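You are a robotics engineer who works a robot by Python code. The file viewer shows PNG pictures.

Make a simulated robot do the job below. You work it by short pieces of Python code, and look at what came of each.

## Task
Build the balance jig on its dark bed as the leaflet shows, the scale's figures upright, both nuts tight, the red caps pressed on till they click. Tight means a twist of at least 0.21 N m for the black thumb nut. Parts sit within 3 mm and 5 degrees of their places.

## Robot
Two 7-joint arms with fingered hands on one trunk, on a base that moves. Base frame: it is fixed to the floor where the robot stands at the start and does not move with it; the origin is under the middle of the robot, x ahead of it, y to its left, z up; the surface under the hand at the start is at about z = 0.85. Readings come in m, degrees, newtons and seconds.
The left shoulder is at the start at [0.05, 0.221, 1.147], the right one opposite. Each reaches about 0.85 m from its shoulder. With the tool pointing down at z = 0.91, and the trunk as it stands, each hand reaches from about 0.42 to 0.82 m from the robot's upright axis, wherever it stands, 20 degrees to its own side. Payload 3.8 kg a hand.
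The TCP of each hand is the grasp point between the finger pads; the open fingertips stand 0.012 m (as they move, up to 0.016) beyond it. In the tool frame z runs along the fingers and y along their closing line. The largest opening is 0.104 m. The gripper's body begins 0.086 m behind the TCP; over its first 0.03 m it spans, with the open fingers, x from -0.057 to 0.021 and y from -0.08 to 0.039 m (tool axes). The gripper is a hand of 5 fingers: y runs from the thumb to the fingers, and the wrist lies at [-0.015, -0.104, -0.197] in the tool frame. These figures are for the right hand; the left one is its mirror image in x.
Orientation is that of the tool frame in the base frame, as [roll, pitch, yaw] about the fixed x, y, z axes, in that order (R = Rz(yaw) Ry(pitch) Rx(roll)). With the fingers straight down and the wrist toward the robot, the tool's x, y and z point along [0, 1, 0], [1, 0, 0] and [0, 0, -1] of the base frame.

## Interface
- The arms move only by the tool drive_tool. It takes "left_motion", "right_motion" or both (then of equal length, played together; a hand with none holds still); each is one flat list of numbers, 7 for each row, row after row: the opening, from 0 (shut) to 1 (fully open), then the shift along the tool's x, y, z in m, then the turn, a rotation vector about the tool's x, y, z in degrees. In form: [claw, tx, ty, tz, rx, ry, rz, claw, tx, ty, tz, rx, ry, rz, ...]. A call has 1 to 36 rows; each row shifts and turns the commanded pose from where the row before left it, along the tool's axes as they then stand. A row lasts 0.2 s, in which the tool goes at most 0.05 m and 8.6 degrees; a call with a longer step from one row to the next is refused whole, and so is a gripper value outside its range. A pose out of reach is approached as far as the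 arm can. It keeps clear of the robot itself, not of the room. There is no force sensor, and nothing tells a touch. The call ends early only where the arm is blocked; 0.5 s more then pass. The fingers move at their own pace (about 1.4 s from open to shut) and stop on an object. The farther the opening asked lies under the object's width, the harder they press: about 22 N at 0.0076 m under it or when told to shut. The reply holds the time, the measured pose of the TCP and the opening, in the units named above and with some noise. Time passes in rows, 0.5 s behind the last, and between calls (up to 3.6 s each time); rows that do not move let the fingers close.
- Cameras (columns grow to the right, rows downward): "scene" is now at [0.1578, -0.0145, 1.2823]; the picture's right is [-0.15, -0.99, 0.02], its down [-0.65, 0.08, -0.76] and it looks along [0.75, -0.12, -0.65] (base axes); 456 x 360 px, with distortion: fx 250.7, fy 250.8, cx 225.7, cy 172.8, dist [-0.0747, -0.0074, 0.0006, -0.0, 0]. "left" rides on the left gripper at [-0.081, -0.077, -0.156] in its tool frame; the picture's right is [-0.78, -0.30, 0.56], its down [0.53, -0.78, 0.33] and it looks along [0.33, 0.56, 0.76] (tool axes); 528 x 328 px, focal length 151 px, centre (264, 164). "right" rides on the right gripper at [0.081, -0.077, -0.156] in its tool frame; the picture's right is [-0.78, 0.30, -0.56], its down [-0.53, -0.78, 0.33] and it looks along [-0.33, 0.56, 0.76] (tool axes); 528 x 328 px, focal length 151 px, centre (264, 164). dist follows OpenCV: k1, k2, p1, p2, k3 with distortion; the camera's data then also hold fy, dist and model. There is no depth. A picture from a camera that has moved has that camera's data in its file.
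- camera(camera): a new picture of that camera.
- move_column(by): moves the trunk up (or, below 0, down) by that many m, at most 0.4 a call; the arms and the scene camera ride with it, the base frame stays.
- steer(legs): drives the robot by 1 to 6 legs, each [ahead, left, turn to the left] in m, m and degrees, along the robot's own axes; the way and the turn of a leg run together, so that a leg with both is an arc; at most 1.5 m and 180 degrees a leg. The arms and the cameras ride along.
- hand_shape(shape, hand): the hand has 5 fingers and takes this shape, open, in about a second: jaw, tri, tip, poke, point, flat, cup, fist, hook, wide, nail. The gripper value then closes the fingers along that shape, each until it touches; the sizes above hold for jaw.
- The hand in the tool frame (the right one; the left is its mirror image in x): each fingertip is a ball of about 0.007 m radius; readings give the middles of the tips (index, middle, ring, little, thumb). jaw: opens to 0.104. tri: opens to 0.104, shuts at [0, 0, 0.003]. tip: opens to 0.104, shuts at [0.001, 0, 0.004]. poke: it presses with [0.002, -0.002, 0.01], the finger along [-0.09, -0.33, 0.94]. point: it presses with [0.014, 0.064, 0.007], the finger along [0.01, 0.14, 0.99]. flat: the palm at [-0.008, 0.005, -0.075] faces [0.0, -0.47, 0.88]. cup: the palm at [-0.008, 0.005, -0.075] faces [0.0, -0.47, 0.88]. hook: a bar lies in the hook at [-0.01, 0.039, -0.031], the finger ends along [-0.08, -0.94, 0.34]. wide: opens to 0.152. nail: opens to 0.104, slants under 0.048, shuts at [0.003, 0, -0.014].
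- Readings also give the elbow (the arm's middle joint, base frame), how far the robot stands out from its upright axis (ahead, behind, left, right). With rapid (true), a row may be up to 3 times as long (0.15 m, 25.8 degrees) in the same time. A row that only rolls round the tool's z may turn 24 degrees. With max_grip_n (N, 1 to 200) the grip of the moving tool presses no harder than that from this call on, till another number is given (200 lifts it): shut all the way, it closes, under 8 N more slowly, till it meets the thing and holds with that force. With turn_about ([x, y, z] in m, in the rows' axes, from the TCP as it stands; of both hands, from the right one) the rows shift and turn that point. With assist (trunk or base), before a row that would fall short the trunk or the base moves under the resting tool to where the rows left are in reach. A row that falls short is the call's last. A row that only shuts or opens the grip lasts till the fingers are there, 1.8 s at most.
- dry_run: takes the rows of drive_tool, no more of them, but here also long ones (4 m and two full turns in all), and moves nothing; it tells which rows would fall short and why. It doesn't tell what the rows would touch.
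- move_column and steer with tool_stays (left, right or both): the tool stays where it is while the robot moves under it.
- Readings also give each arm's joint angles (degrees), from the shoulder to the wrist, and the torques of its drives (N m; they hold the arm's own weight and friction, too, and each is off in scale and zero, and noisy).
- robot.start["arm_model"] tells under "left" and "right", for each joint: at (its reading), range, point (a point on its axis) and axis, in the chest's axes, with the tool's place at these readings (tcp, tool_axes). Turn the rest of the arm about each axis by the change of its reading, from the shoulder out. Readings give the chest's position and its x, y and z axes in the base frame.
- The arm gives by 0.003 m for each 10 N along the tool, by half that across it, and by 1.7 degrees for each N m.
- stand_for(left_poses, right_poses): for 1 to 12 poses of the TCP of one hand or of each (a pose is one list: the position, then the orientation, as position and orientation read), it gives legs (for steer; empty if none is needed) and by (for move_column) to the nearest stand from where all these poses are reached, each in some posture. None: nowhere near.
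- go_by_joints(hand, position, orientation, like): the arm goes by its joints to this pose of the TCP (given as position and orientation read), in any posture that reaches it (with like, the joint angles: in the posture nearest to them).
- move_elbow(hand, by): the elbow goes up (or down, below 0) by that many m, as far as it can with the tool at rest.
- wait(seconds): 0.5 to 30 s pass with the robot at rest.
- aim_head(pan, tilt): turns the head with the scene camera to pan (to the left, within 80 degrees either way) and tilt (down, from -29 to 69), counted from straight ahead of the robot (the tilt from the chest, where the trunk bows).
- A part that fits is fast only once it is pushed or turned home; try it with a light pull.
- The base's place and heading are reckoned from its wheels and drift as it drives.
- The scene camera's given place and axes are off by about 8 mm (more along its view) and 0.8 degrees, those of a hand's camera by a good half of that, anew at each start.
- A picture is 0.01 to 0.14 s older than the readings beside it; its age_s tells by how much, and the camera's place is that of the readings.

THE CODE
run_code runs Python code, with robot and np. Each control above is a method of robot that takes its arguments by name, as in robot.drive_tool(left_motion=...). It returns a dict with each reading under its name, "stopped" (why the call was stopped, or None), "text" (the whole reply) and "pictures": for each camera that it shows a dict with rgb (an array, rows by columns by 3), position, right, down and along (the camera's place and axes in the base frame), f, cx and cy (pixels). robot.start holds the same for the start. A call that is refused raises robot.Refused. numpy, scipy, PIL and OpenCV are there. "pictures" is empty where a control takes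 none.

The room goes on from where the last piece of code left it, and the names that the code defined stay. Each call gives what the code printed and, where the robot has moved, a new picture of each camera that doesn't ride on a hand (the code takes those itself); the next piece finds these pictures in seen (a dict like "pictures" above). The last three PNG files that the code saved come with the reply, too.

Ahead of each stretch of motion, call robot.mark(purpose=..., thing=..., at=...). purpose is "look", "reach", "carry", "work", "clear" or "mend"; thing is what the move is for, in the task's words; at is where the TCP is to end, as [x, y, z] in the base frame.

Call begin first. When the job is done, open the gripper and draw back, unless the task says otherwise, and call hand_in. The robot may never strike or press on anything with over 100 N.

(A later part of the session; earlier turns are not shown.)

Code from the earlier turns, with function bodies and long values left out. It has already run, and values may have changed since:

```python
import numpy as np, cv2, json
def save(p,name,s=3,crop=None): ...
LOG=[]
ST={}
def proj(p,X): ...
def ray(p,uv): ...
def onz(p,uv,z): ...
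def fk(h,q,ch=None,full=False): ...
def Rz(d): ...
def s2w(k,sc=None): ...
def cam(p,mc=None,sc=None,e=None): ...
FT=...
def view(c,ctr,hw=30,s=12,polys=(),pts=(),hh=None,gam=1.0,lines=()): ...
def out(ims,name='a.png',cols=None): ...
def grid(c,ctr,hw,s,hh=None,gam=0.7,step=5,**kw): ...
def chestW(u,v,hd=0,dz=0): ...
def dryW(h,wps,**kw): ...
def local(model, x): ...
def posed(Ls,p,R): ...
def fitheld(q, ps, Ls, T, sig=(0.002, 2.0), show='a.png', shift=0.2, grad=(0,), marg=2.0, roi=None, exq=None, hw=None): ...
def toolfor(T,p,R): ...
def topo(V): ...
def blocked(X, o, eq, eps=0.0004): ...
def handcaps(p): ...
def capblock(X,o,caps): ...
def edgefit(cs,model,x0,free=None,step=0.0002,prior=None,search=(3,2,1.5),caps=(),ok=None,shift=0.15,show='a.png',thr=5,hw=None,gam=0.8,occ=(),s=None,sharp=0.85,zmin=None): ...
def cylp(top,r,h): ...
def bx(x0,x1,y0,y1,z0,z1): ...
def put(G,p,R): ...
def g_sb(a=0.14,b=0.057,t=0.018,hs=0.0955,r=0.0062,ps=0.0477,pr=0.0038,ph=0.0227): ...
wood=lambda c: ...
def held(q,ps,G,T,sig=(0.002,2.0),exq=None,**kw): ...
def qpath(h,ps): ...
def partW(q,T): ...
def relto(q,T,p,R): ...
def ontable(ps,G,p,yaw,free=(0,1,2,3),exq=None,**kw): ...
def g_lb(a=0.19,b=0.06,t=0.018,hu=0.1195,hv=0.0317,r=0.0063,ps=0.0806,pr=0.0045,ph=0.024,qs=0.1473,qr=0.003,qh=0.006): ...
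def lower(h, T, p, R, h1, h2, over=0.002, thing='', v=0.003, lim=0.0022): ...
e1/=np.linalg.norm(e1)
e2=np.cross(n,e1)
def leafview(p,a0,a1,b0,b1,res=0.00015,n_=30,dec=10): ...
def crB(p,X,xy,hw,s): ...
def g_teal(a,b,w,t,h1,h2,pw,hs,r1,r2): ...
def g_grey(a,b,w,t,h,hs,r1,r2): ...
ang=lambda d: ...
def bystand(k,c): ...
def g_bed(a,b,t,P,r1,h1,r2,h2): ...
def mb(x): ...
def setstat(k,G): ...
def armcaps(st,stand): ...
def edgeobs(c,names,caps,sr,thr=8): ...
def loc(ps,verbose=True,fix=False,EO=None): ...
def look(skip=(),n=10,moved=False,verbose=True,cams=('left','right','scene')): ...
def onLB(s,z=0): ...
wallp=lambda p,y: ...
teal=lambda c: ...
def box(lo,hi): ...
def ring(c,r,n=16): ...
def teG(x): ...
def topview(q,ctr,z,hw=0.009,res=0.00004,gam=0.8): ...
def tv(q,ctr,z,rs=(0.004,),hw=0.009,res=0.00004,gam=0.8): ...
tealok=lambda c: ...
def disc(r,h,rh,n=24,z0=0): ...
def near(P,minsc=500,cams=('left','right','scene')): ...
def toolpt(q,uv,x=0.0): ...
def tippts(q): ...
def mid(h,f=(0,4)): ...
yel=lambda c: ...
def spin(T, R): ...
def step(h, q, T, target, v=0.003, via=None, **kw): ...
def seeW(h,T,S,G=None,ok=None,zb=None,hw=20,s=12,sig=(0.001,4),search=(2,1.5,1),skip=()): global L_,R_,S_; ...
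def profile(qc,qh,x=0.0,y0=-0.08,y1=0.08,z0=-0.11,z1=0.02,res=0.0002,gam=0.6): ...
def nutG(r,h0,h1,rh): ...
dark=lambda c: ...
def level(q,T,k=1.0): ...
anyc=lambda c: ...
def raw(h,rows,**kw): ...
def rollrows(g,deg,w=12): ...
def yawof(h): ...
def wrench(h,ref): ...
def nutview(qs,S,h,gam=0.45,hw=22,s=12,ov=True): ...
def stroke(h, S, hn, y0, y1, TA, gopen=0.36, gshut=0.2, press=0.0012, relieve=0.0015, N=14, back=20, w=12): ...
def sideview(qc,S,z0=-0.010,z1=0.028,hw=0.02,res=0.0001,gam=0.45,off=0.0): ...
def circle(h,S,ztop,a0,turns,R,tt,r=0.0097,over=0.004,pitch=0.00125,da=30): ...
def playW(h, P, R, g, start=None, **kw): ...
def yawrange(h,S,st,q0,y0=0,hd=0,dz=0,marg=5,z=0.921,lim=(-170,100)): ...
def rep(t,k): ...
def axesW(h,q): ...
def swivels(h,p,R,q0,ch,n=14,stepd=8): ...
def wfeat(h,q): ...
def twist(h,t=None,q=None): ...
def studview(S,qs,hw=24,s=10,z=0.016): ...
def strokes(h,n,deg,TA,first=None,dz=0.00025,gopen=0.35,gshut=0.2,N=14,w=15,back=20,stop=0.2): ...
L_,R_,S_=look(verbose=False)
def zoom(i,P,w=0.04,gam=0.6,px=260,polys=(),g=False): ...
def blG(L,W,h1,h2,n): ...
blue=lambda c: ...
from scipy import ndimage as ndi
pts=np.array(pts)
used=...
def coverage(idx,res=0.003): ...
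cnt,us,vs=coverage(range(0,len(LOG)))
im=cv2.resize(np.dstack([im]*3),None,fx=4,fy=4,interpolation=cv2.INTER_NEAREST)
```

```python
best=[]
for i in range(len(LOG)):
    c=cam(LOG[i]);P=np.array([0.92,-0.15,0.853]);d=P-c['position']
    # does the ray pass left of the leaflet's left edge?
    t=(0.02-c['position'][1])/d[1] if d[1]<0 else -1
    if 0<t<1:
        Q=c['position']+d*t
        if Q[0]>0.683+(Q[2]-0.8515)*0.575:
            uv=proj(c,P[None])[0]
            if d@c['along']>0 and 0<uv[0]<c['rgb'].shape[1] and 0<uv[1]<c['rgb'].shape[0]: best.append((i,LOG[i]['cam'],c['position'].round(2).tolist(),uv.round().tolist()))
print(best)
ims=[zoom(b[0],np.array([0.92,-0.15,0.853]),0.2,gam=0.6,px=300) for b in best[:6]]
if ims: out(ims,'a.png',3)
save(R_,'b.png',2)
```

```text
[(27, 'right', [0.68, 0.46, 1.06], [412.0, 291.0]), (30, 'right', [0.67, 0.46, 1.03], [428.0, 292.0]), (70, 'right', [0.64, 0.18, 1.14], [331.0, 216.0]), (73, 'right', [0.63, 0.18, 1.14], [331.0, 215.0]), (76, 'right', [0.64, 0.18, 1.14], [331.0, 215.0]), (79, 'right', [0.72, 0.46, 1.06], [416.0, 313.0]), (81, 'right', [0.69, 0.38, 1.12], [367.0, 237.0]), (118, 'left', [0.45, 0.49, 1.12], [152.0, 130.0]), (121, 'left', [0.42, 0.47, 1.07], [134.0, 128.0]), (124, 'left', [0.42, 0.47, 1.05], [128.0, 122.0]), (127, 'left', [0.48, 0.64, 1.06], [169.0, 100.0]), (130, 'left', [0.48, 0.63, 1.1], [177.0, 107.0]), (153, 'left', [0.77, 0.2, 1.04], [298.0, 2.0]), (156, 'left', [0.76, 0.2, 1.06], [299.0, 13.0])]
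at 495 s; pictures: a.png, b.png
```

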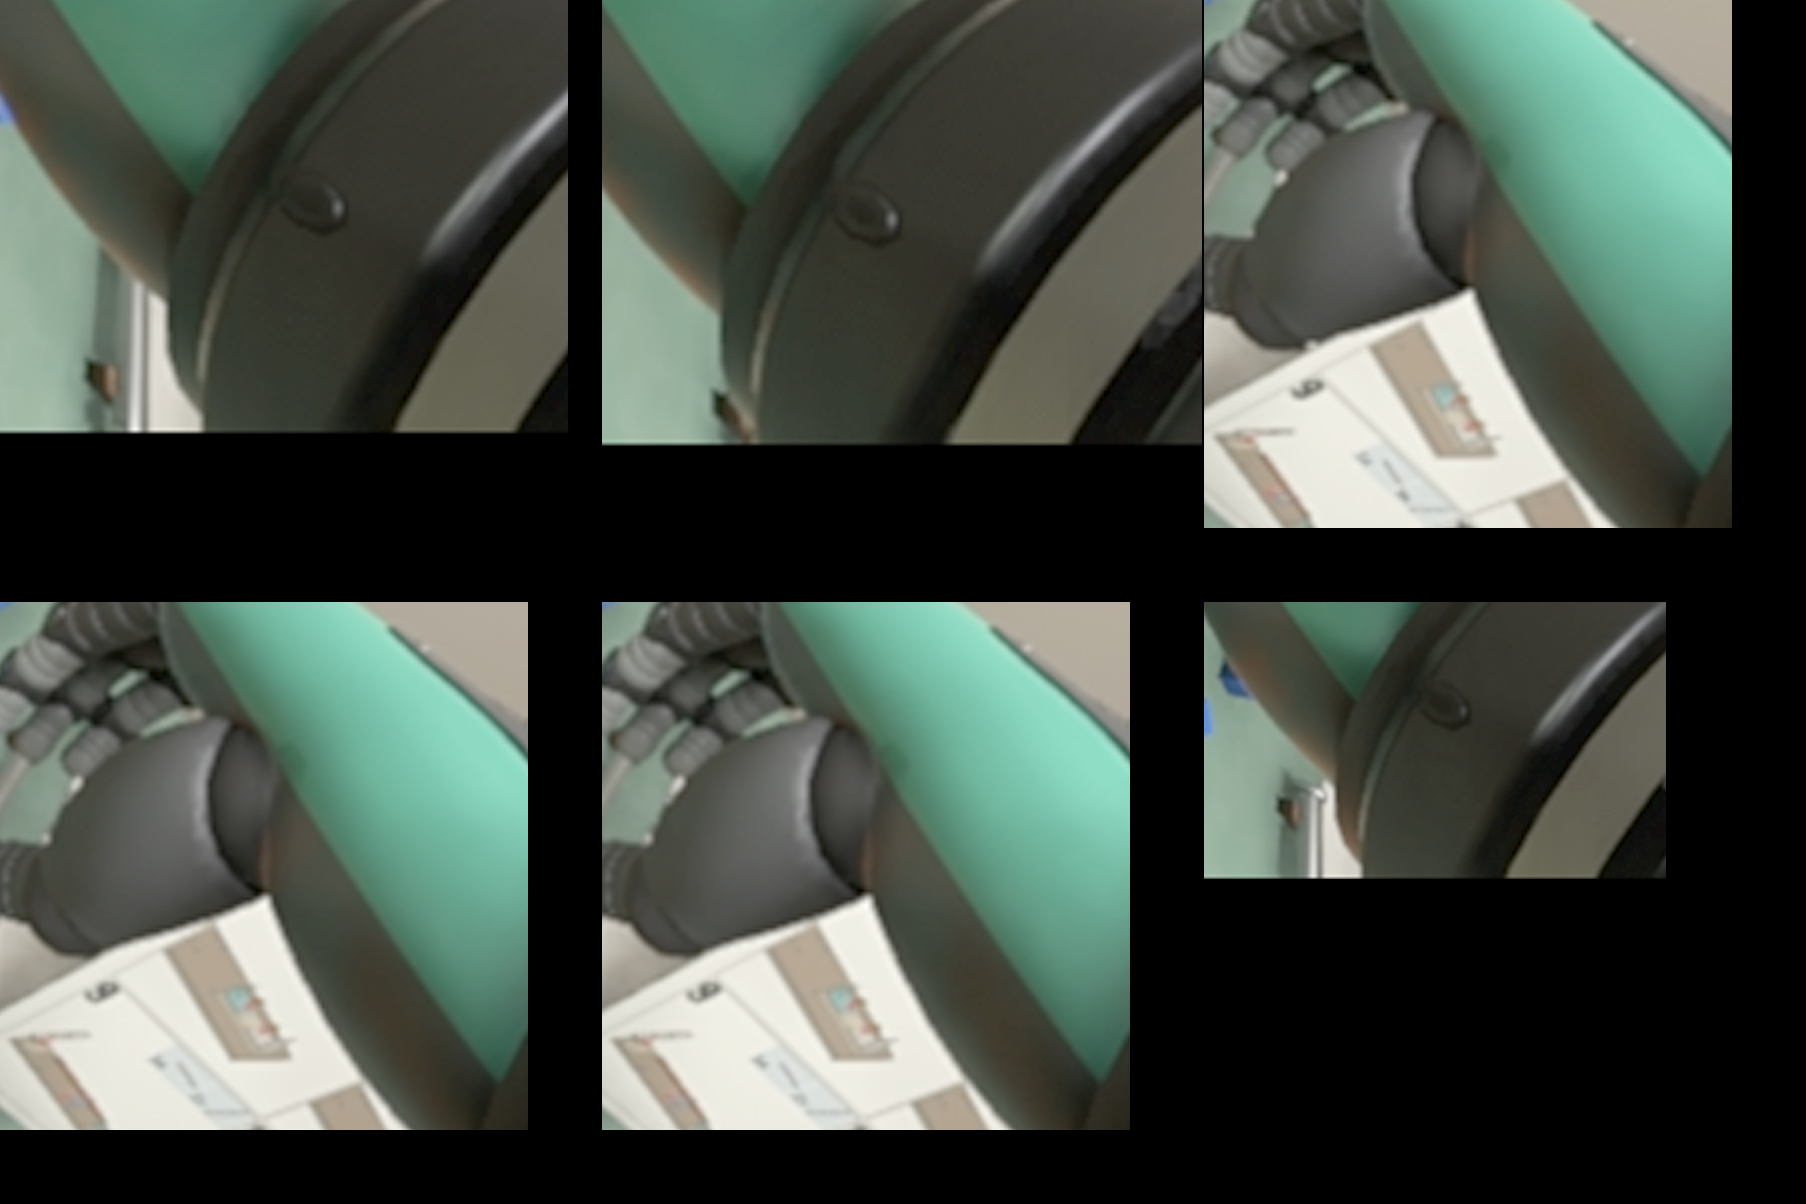

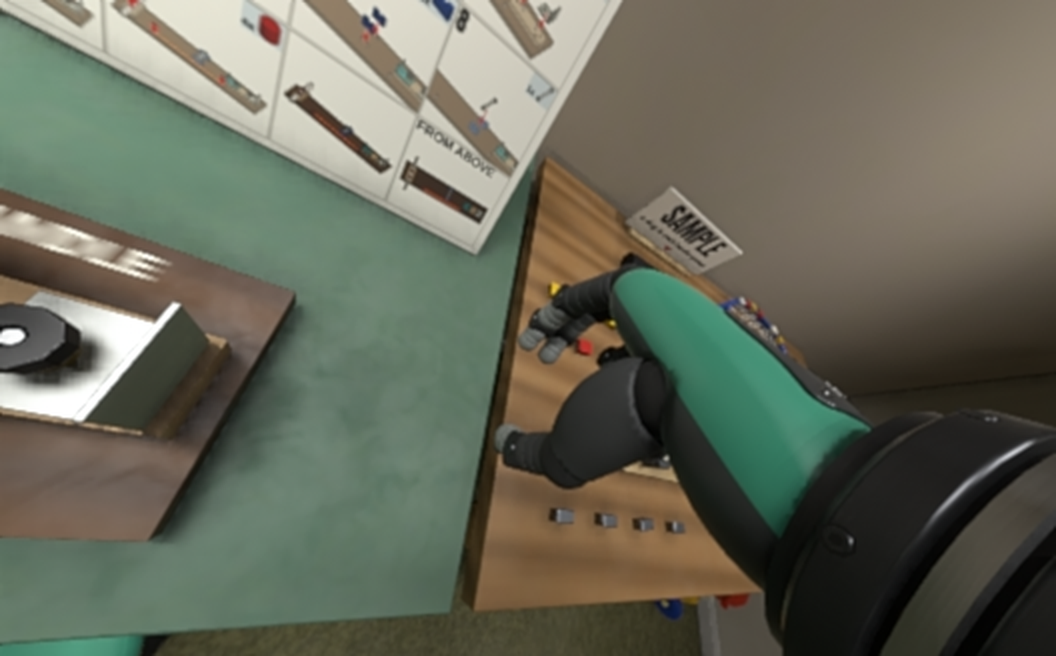

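```python
P=np.array([0.90,-0.12,0.853])
box_=np.array([[0.87,0.02,0.853],[0.96,0.02,0.853],[0.96,-0.39,0.853],[0.87,-0.39,0.853]])
out([view(cam(LOG[i]),proj(cam(LOG[i]),P[None])[0],24,11,gam=0.6,polys=[box_]) for i in(118,121,124,127,130)]+[view(cam(LOG[156]),(320,40),44,6,gam=0.6,polys=[box_])],'a.png',3)
save(LOG[0],'b.png',3)
```

```text
at 495 s; pictures: a.png, b.png
```

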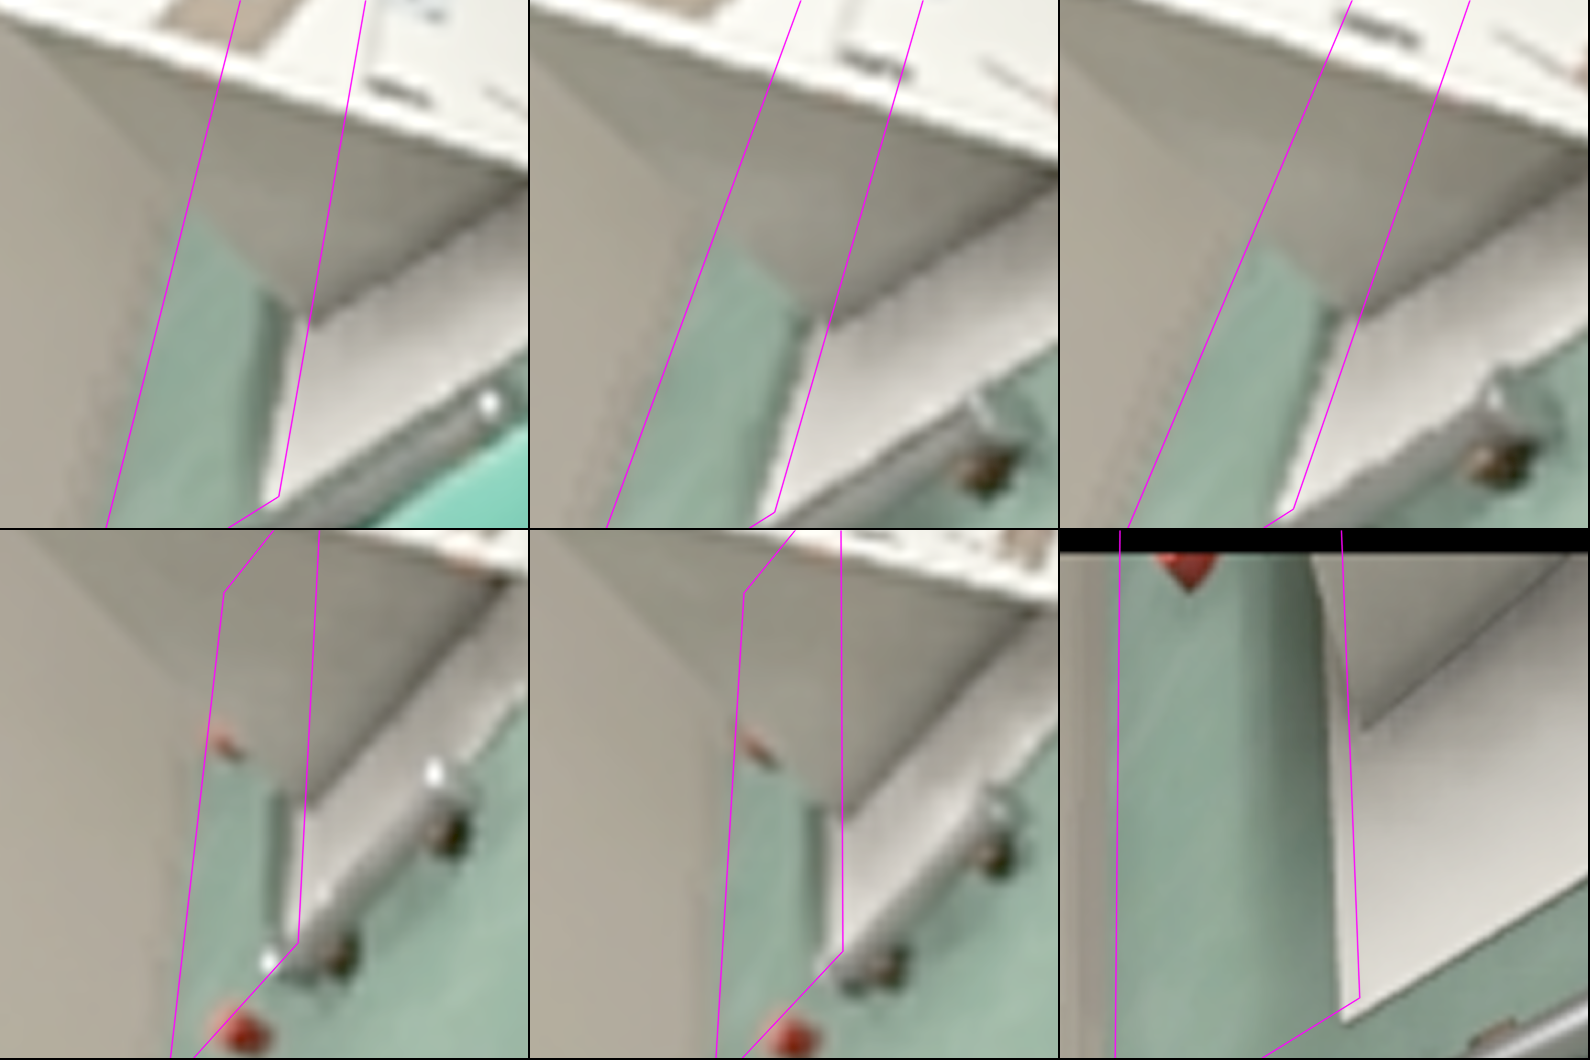

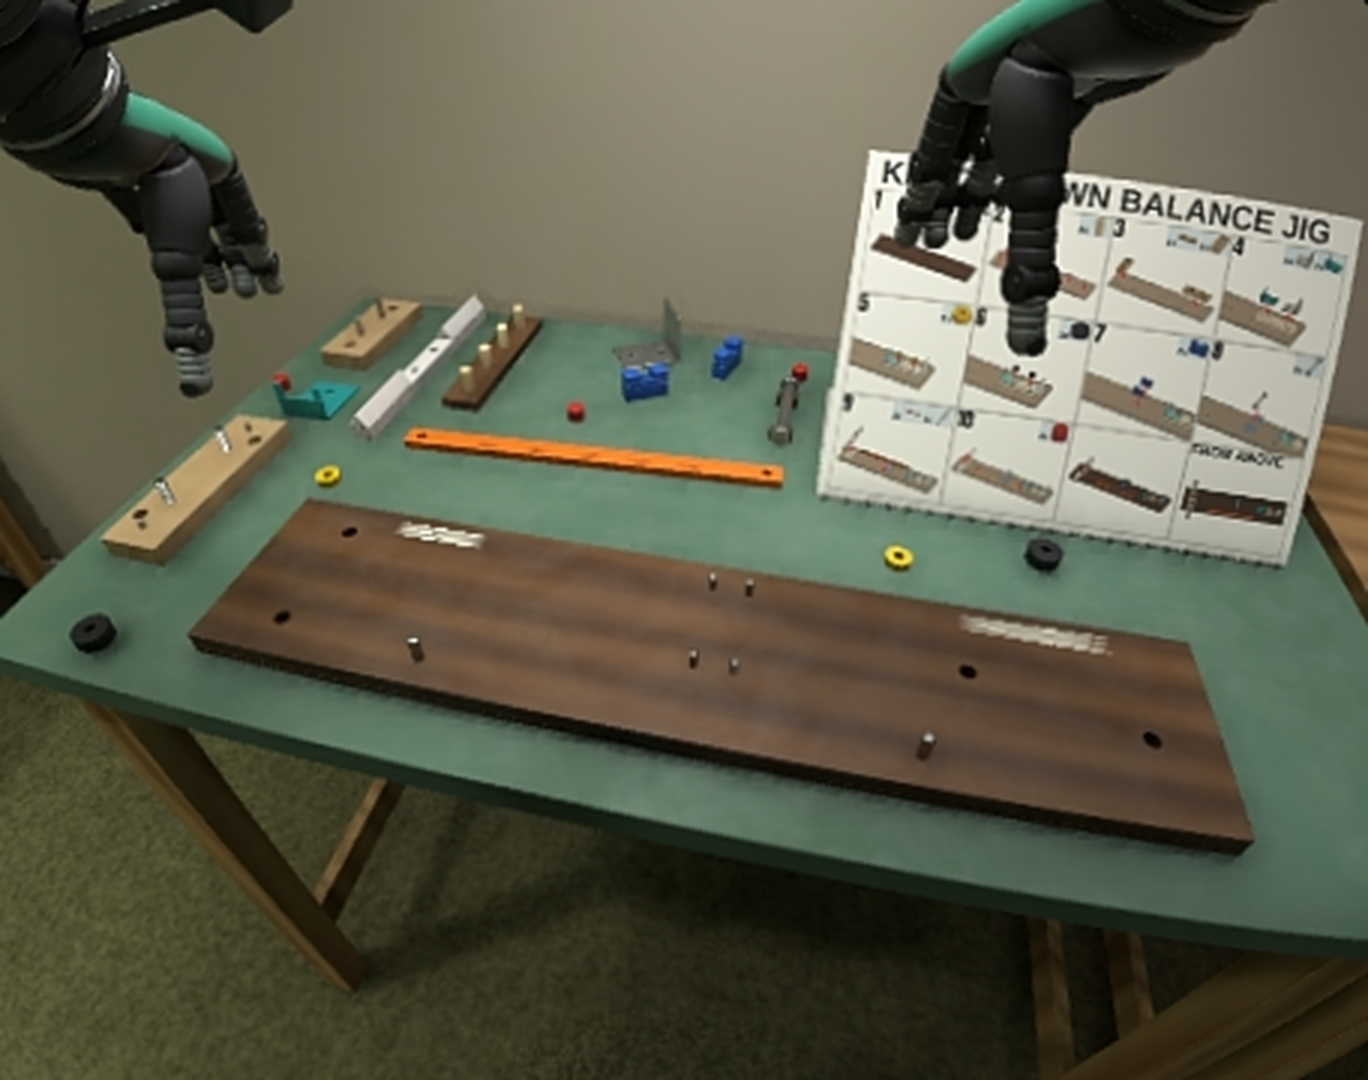

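```python
ims=[grid(cam(LOG[156]),(320,40),44,7,gam=0.6),grid(cam(LOG[153]),(330,40),44,7,gam=0.6)]
for i in(127,130,118):
    ims.append(grid(cam(LOG[i]),proj(cam(LOG[i]),np.array([[0.86,-0.08,0.92]]))[0],44,7,gam=0.6))
out(ims,'a.png',3)
```

```text
at 495 s; pictures: a.png
```

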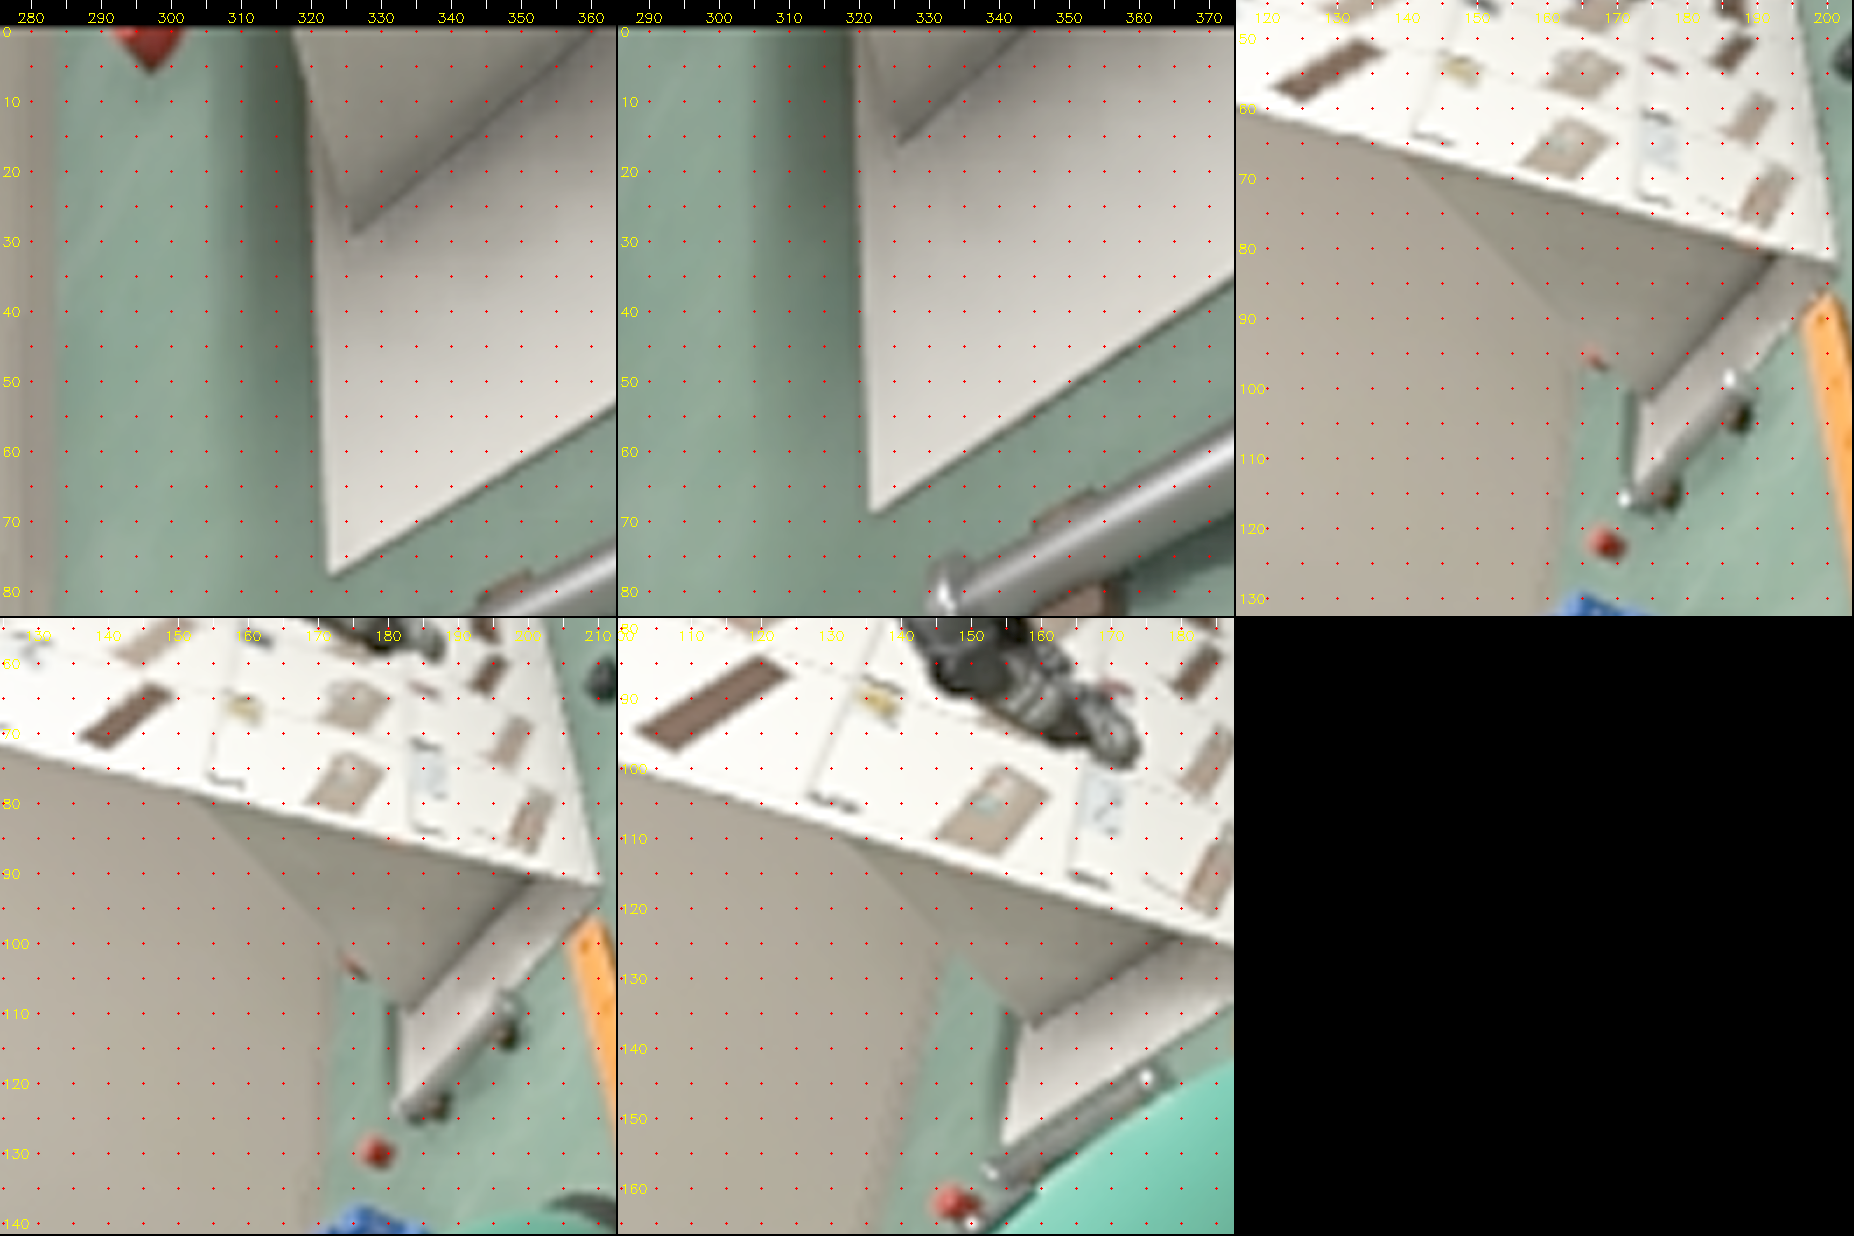

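```python
c=cam(LOG[156])
print('cap near bottom',onz(c,np.array([[297,5.5]]),0.8515),'cap 127',onz(cam(LOG[127]),np.array([[166.5,95.5]]),0.858))
print('plate corner',onz(c,np.array([[322.7,77.7]]),0.8545),onz(cam(LOG[153]),np.array([[321.7,69]]),0.8545))
print('wedge corner',onz(c,np.array([[326,29],[360,0]]),0.8545),onz(cam(LOG[118]),np.array([[158.5,137.5],[178,124]]),0.8545))
def onv(c,uv,v):
    d=ray(c,np.array(uv,float));t=(v-c['position'][1])/d[:,1];return c['position']+d*t[:,None]
vw=onz(c,np.array([[326,29]]),0.8545)[0,1]
print('wedge back edge',onv(cam(LOG[118]),[[133,112],[148,126]],vw),onv(cam(LOG[127]),[[141,68]],vw),onv(c,[[317,0]],vw))
print('table far edge',onz(c,np.array([[283.5,5],[283,80]]),0.8515))
c=cam(LOG[0])
for nm,uv in(('TL',(289.7,50)),('TR',(453,73.5)),('BL',(272.5,164)),('BR',(429,187.5))):
    d=ray(c,np.array([uv],float))[0];n=np.cross(e1,e2);t=((FT['lf_9'][0]-c['position'])@n)/(d@n);print(nm,(c['position']+d*t).round(4))
```

```text
cap near bottom [[ 0.9275 -0.1783  0.8515]] cap 127 [[ 0.936 -0.205  0.858]]
plate corner [[0.8741 0.0258 0.8545]] [[0.8745 0.0258 0.8545]]
wedge corner [[ 0.8653 -0.0579  0.8545]
 [ 0.8152 -0.0573  0.8545]] [[ 0.8676 -0.0611  0.8545]
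 [ 0.7676 -0.0673  0.8545]]
wedge back edge [[ 0.8318 -0.0579  0.9713]
 [ 0.8462 -0.0579  0.9113]] [[ 0.8187 -0.0579  1.0013]] [[ 0.8525 -0.0579  0.8998]]
table far edge [[ 0.9678 -0.2255  0.8515]
 [ 0.9667 -0.0277  0.8515]]
TL [0.8361 0.023  1.1134]
TR [ 0.8423 -0.3971  1.1115]
BL [0.6836 0.0213 0.8564]
BR [ 0.6901 -0.4001  0.8551]
at 495 s; pictures: none, as the robot has not moved
```

```python
pp,RR,pts_,axs=fk('left',ST['left_joint angles'],chestW(0,0),True);print(pts_.round(3),np.linalg.norm(np.diff(pts_,axis=0),axis=1).round(3),np.linalg.norm(pp-pts_[-1]))
print({k:v for k,v in robot.start.items() if k not in('pictures','arm_model','text')})
print(robot.start['text'][:3000])
save(LOG[334],'a.png',2);save(LOG[118],'b.png',2)
```

```text
[[ 0.05   0.152  1.145]
 [ 0.05   0.221  1.145]
 [ 0.138  0.223  1.137]
 [ 0.342  0.199  1.12 ]
 [ 0.413  0.116  1.115]
 [ 0.506 -0.086  1.11 ]
 [ 0.493 -0.116  1.066]] [0.069 0.088 0.207 0.109 0.223 0.055] 0.1697739084783053
{'stopped': None, 'time': 0.0, 'left_position': [0.5516, 0.1827, 1.0957], 'left_orientation': [179.9, 0.1, 89.9], 'left_width': 0.1034, 'left_shape': 'jaw', 'left_fingertips': [[-0.0057, 0.0584, 0.0033], [0.0118, 0.0592, 0.004], [0.0276, 0.0604, -0.0002], [0.0426, 0.0569, -0.0185], [0.0003, -0.058, 0.0022]], 'left_joint angles': [76.9, 38.5, -37.5, 105.4, 50.3, -105.6, 40.4], 'left_joint torques': [15.66, 1.92, 6.17, 1.21, -0.51, 0.73, -0.29], 'left_elbow': [0.2796, 0.3894, 1.0827], 'right_position': [0.4568, -0.1947, 1.1476], 'right_orientation': [180.0, 0.0, 90.0], 'right_width': 0.1033, 'right_shape': 'jaw', 'right_fingertips': [[0.0056, 0.058, 0.0023], [-0.0114, 0.0589, 0.0035], [-0.028, 0.0592, -0.0001], [-0.0428, 0.0575, -0.019], [-0.0007, -0.0591, 0.0016]], 'right_joint angles': [88.3, 51.9, -41.2, 120.1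, -109.9, 110.2, -127.4], 'right_joint torques': [14.33, 0.85, 4.56, -0.53, -0.25, -0.45, 0.02], 'right_elbow': [0.2457, -0.4408, 1.1367], 'trunk travel left (down, up)': [-0.225, 0.231], 'robot x, y, heading': [-0.0014, -0.0009, -0.1], 'stands out': [0.628, 0.323, 0.468, 0.517], 'chest position': [0.0102, -0.0003, 1.1523], 'chest axes': [[0.99, 0.0, -0.1411], [0.0, 1.0, 0.0], [0.1411, 0.0, 0.99]], 'head pan, tilt': [-8.5, 32.9]}
time: 0.0
left_position: [0.5516, 0.1827, 1.0957]
left_orientation: [179.9, 0.1, 89.9]
left_width: 0.1034
left_shape: jaw
left_fingertips: [[-0.0057, 0.0584, 0.0033], [0.0118, 0.0592, 0.004], [0.0276, 0.0604, -0.0002], [0.0426, 0.0569, -0.0185], [0.0003, -0.058, 0.0022]]
left_joint angles: [76.9, 38.5, -37.5, 105.4, 50.3, -105.6, 40.4]
left_joint torques: [15.66, 1.92, 6.17, 1.21, -0.51, 0.73, -0.29]
left_elbow: [0.2796, 0.3894, 1.0827]
right_position: [0.4568, -0.1947, 1.1476]
right_orientation: [180.0, 0.0, 90.0]
right_width: 0.1033
right_shape: jaw
right_fingertips: [[0.0056, 0.058, 0.0023], [-0.0114, 0.0589, 0.0035], [-0.028, 0.0592, -0.0001], [-0.0428, 0.0575, -0.019], [-0.0007, -0.0591, 0.0016]]
right_joint angles: [88.3, 51.9, -41.2, 120.1, -109.9, 110.2, -127.4]
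right_joint torques: [14.33, 0.85, 4.56, -0.53, -0.25, -0.45, 0.02]
right_elbow: [0.2457, -0.4408, 1.1367]
trunk travel left (down, up): [-0.225, 0.231]
robot x, y, heading: [-0.0014, -0.0009, -0.1]
stands out: [0.628, 0.323, 0.468, 0.517]
chest position: [0.0102, -0.0003, 1.1523]
chest axes: [[0.99, 0.0, -0.1411], [0.0, 1.0, 0.0], [0.1411, 0.0, 0.99]]
head pan, tilt: [-8.5, 32.9]
at 495 s; pictures: a.png, b.png
```

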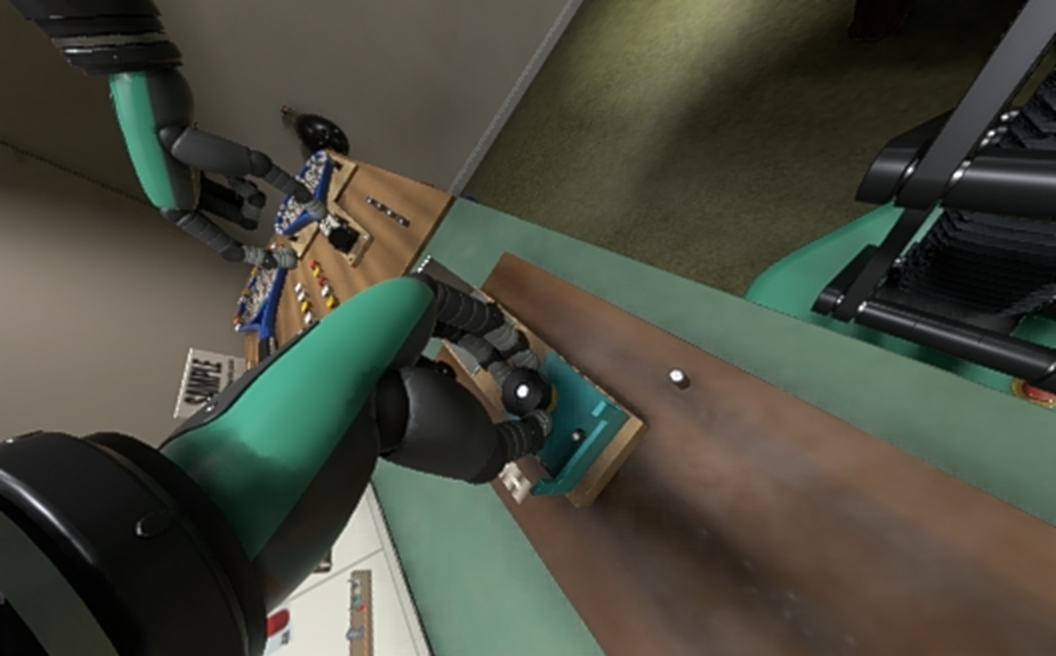

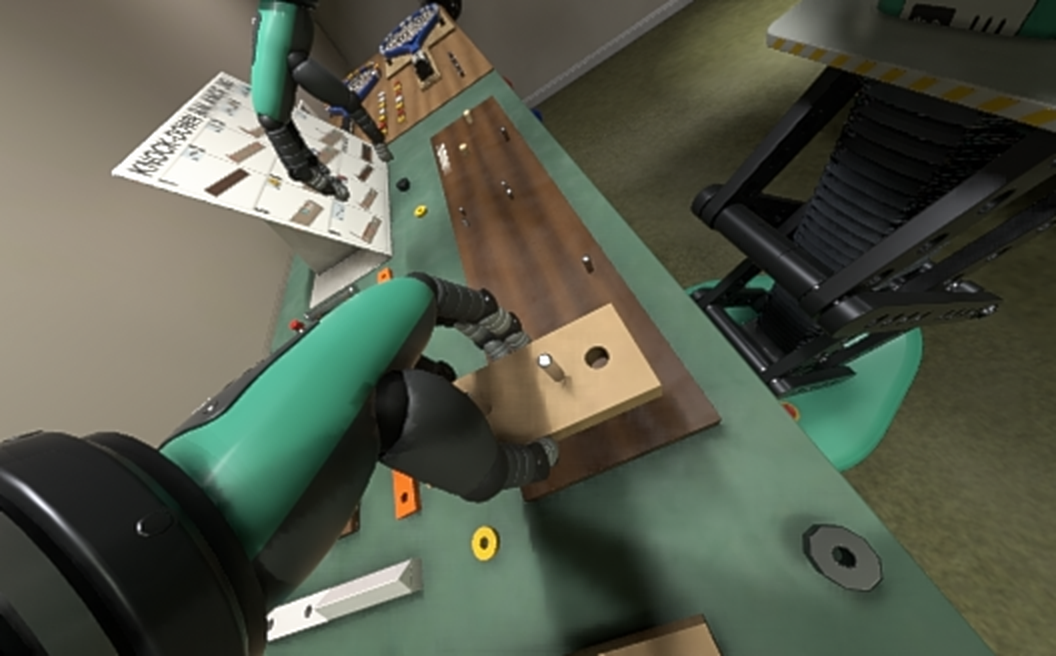

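```python
def camR(p):
    c=dict(cam(p));x,y,hd=p['st']['robot x, y, heading'];A,t=s2w(p['stand']);b=A@np.array([x,y,0])+t;b[2]=0;Q=(A@Rz(hd)).T
    c['position']=Q@(c['position']-b)
    for k in('right','down','along'): c[k]=Q@c[k]
    c['R']=Q@c['R'];return c
cand=[]
for i,p_ in enumerate(LOG):
    if p_['cam']=='scene': continue
    c=camR(p_);ok_=0
    for P in([0.13,0.13,0.75],[0.13,-0.13,0.75],[0.13,0.13,0.93],[0.13,-0.13,0.93]):
        d=np.array(P)-c['position']
        if d@c['along']>0.05:
            uv=proj(c,np.array([P]))[0];ok_+=(0<uv[0]<528 and 0<uv[1]<328)
    if ok_>=3: cand.append((i,p_['cam'],c['position'].round(2).tolist(),int(ok_)))
print(cand)
```

```text
[(118, 'left', [0.39, 0.21, 1.12], 4), (121, 'left', [0.37, 0.19, 1.07], 3)]
at 495 s; pictures: none, as the robot has not moved
```

```python
out([grid(cam(LOG[i]),(436,110),96,5,hh=112,gam=0.5,step=10) for i in(118,334)],'a.png')
out([grid(cam(LOG[i]),(436,110),96,5,hh=112,gam=0.5,step=10) for i in(121,124)],'b.png')
for i in(118,121,124,334): print(camR(LOG[i])['position'])
```

```text
[0.3872 0.2131 1.1217]
[0.3655 0.1942 1.0737]
[0.3649 0.1934 1.0468]
[ 0.4054 -0.0748  1.0631]
at 495 s; pictures: a.png, b.png
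```

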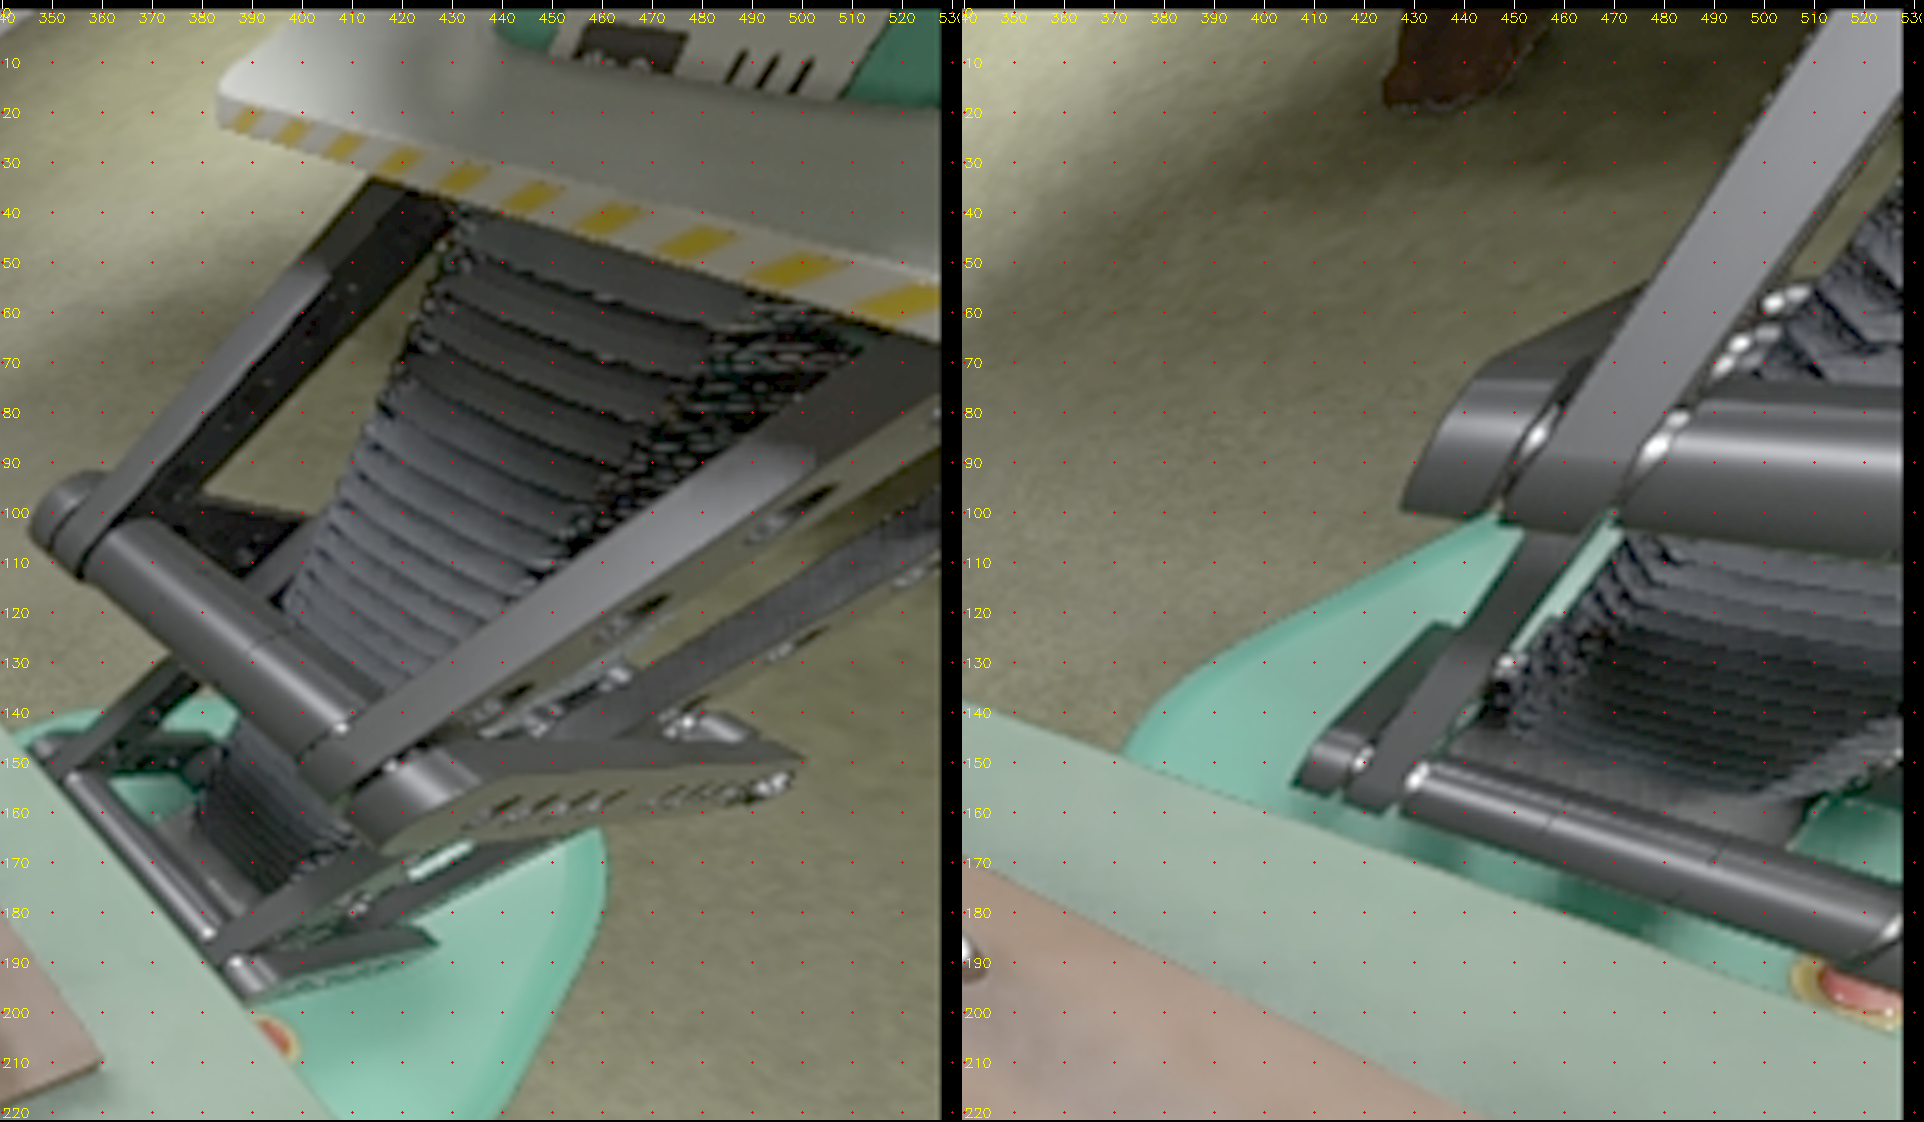

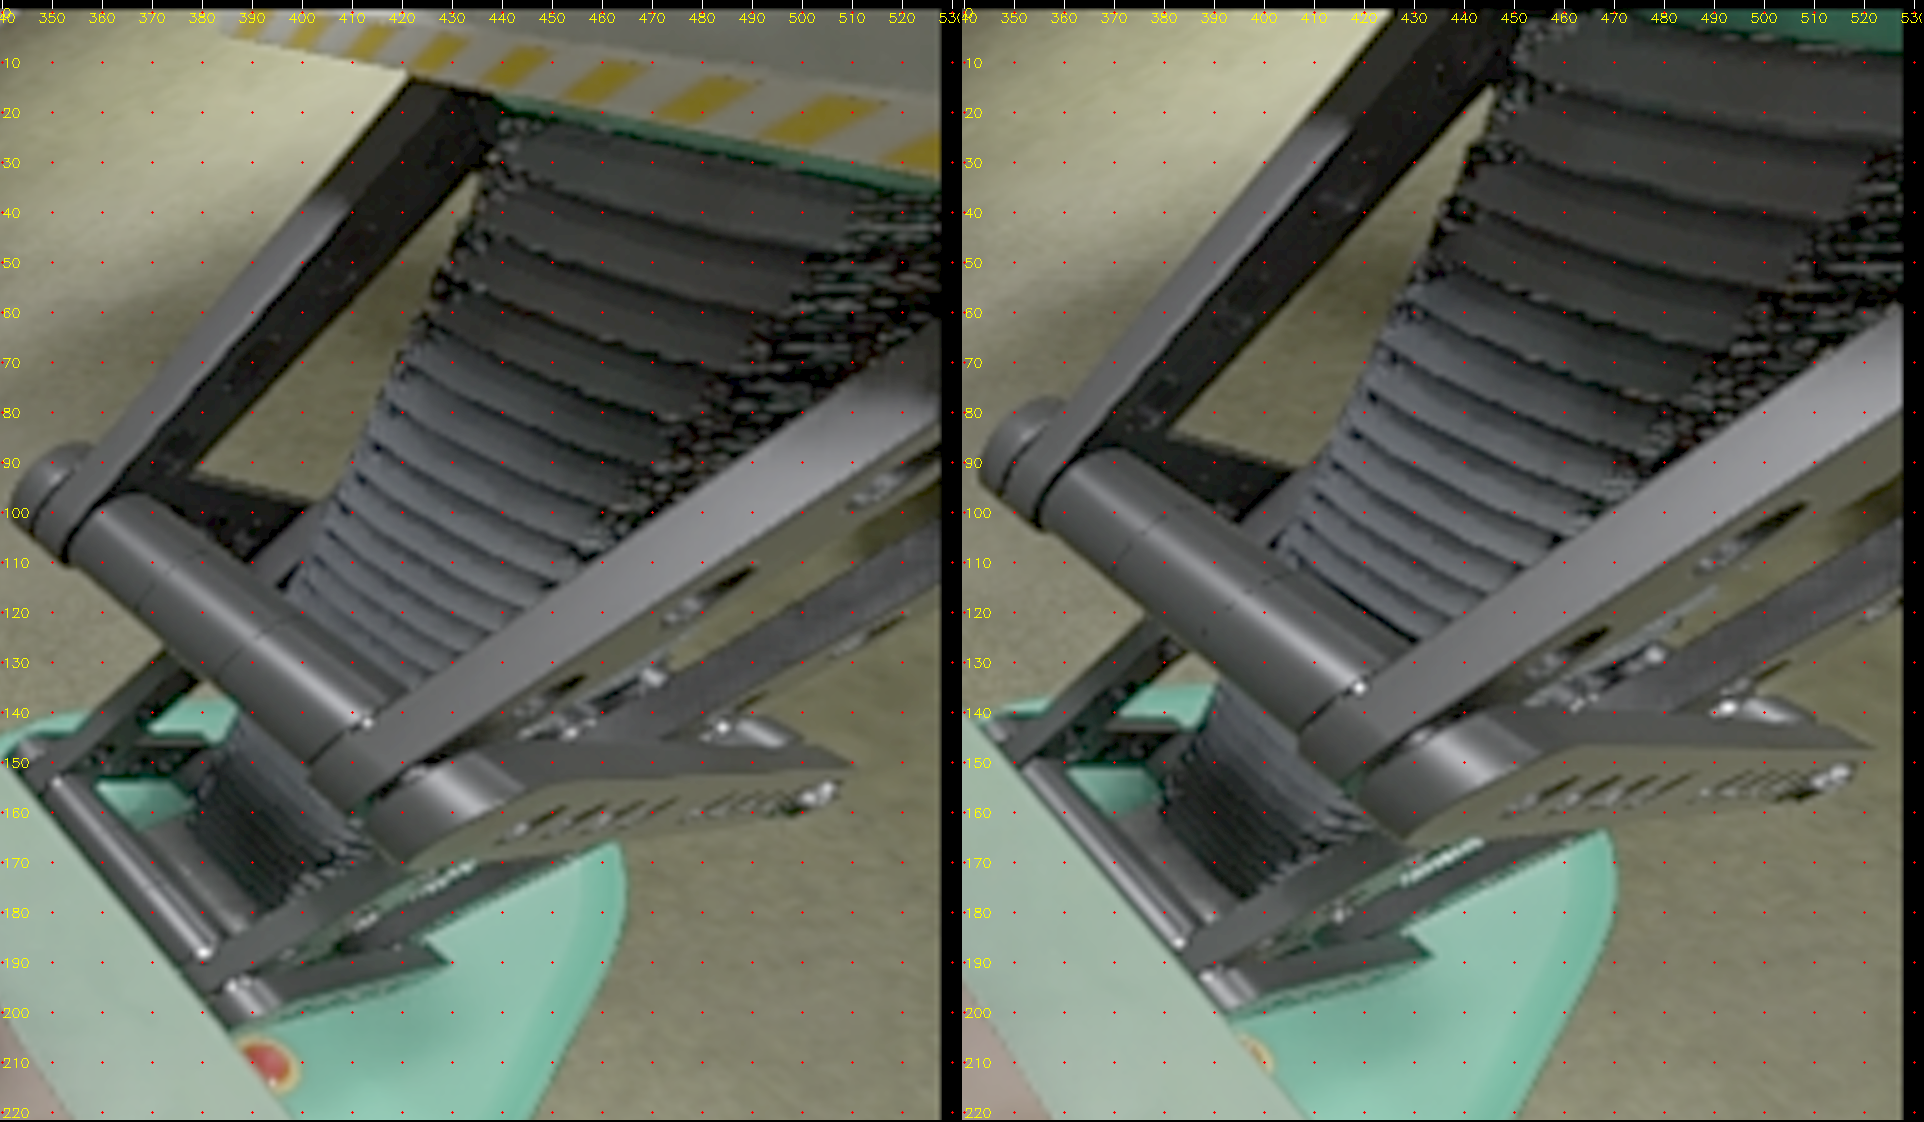

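```python
def triR(obs):
    A=np.zeros((3,3));b=np.zeros(3);rs=[]
    for i,uv in obs:
        c=camR(LOG[i]);d=ray(c,np.array([uv],float))[0];d/=np.linalg.norm(d);M=np.eye(3)-np.outer(d,d);A+=M;b+=M@c['position'];rs.append((M,c['position']))
    x=np.linalg.solve(A,b);return x.round(3),[round(np.linalg.norm(M@(x-o))*1e3,1) for M,o in rs]
print('upper bar right end',triR([(118,(351,98)),(121,(349,93)),(124,(351,84)),(334,(435,86))]))
print('lower bar right end',triR([(118,(346,146)),(121,(343,147)),(334,(410,149))]))
print('platform right corner bottom',triR([(118,(383.5,22)),(121,(383,2))]))
print('estop',triR([(121,(392,210.5)),(334,(520,196))]))
for i,uv in[(118,(424,157)),(121,(429,161))]:
    c=camR(LOG[i]);d=ray(c,np.array([uv],float))[0]
    for z in(0.75,0.78,0.81,0.84): print('left end at z',z,(c['position']+d*(z-c['position'][2])/d[2]).round(3))
c=camR(LOG[118])
for z in(0.2,0.25,0.3): print('base outline z',z,onz(c,np.array([[460,165],[461,178],[448,205],[437,221],[380,138],[350,142]]),z)[:,:2].round(2).tolist())
```

```text
upper bar right end (array([ 0.134, -0.127,  0.739]), [np.float64(1.6), np.float64(1.7), np.float64(2.0), np.float64(2.6)])
lower bar right end (array([ 0.143, -0.124,  0.48 ]), [np.float64(1.1), np.float64(0.9), np.float64(0.4)])
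platform right corner bottom (array([ 0.097, -0.105,  0.916]), [np.float64(1.1), np.float64(1.1)])
estop (array([0.085, 0.137, 0.273]), [np.float64(0.7), np.float64(0.7)])
left end at z 0.75 [0.144 0.121 0.75 ]
left end at z 0.78 [0.164 0.129 0.78 ]
left end at z 0.81 [0.183 0.136 0.81 ]
left end at z 0.84 [0.203 0.143 0.84 ]
left end at z 0.75 [0.148 0.123 0.75 ]
left end at z 0.78 [0.169 0.129 0.78 ]
left end at z 0.81 [0.189 0.136 0.81 ]
left end at z 0.84 [0.209 0.143 0.84 ]
base outline z 0.2 [[-0.29, 0.08], [-0.25, 0.13], [-0.12, 0.21], [-0.04, 0.25], [-0.14, -0.22], [0.0, -0.29]]
base outline z 0.25 [[-0.25, 0.09], [-0.21, 0.14], [-0.09, 0.21], [-0.02, 0.25], [-0.11, -0.19], [0.02, -0.26]]
base outline z 0.3 [[-0.22, 0.1], [-0.18, 0.14], [-0.07, 0.21], [0.01, 0.24], [-0.08, -0.17], [0.04, -0.23]]
at 495 s; pictures: none, as the robot has not moved
```

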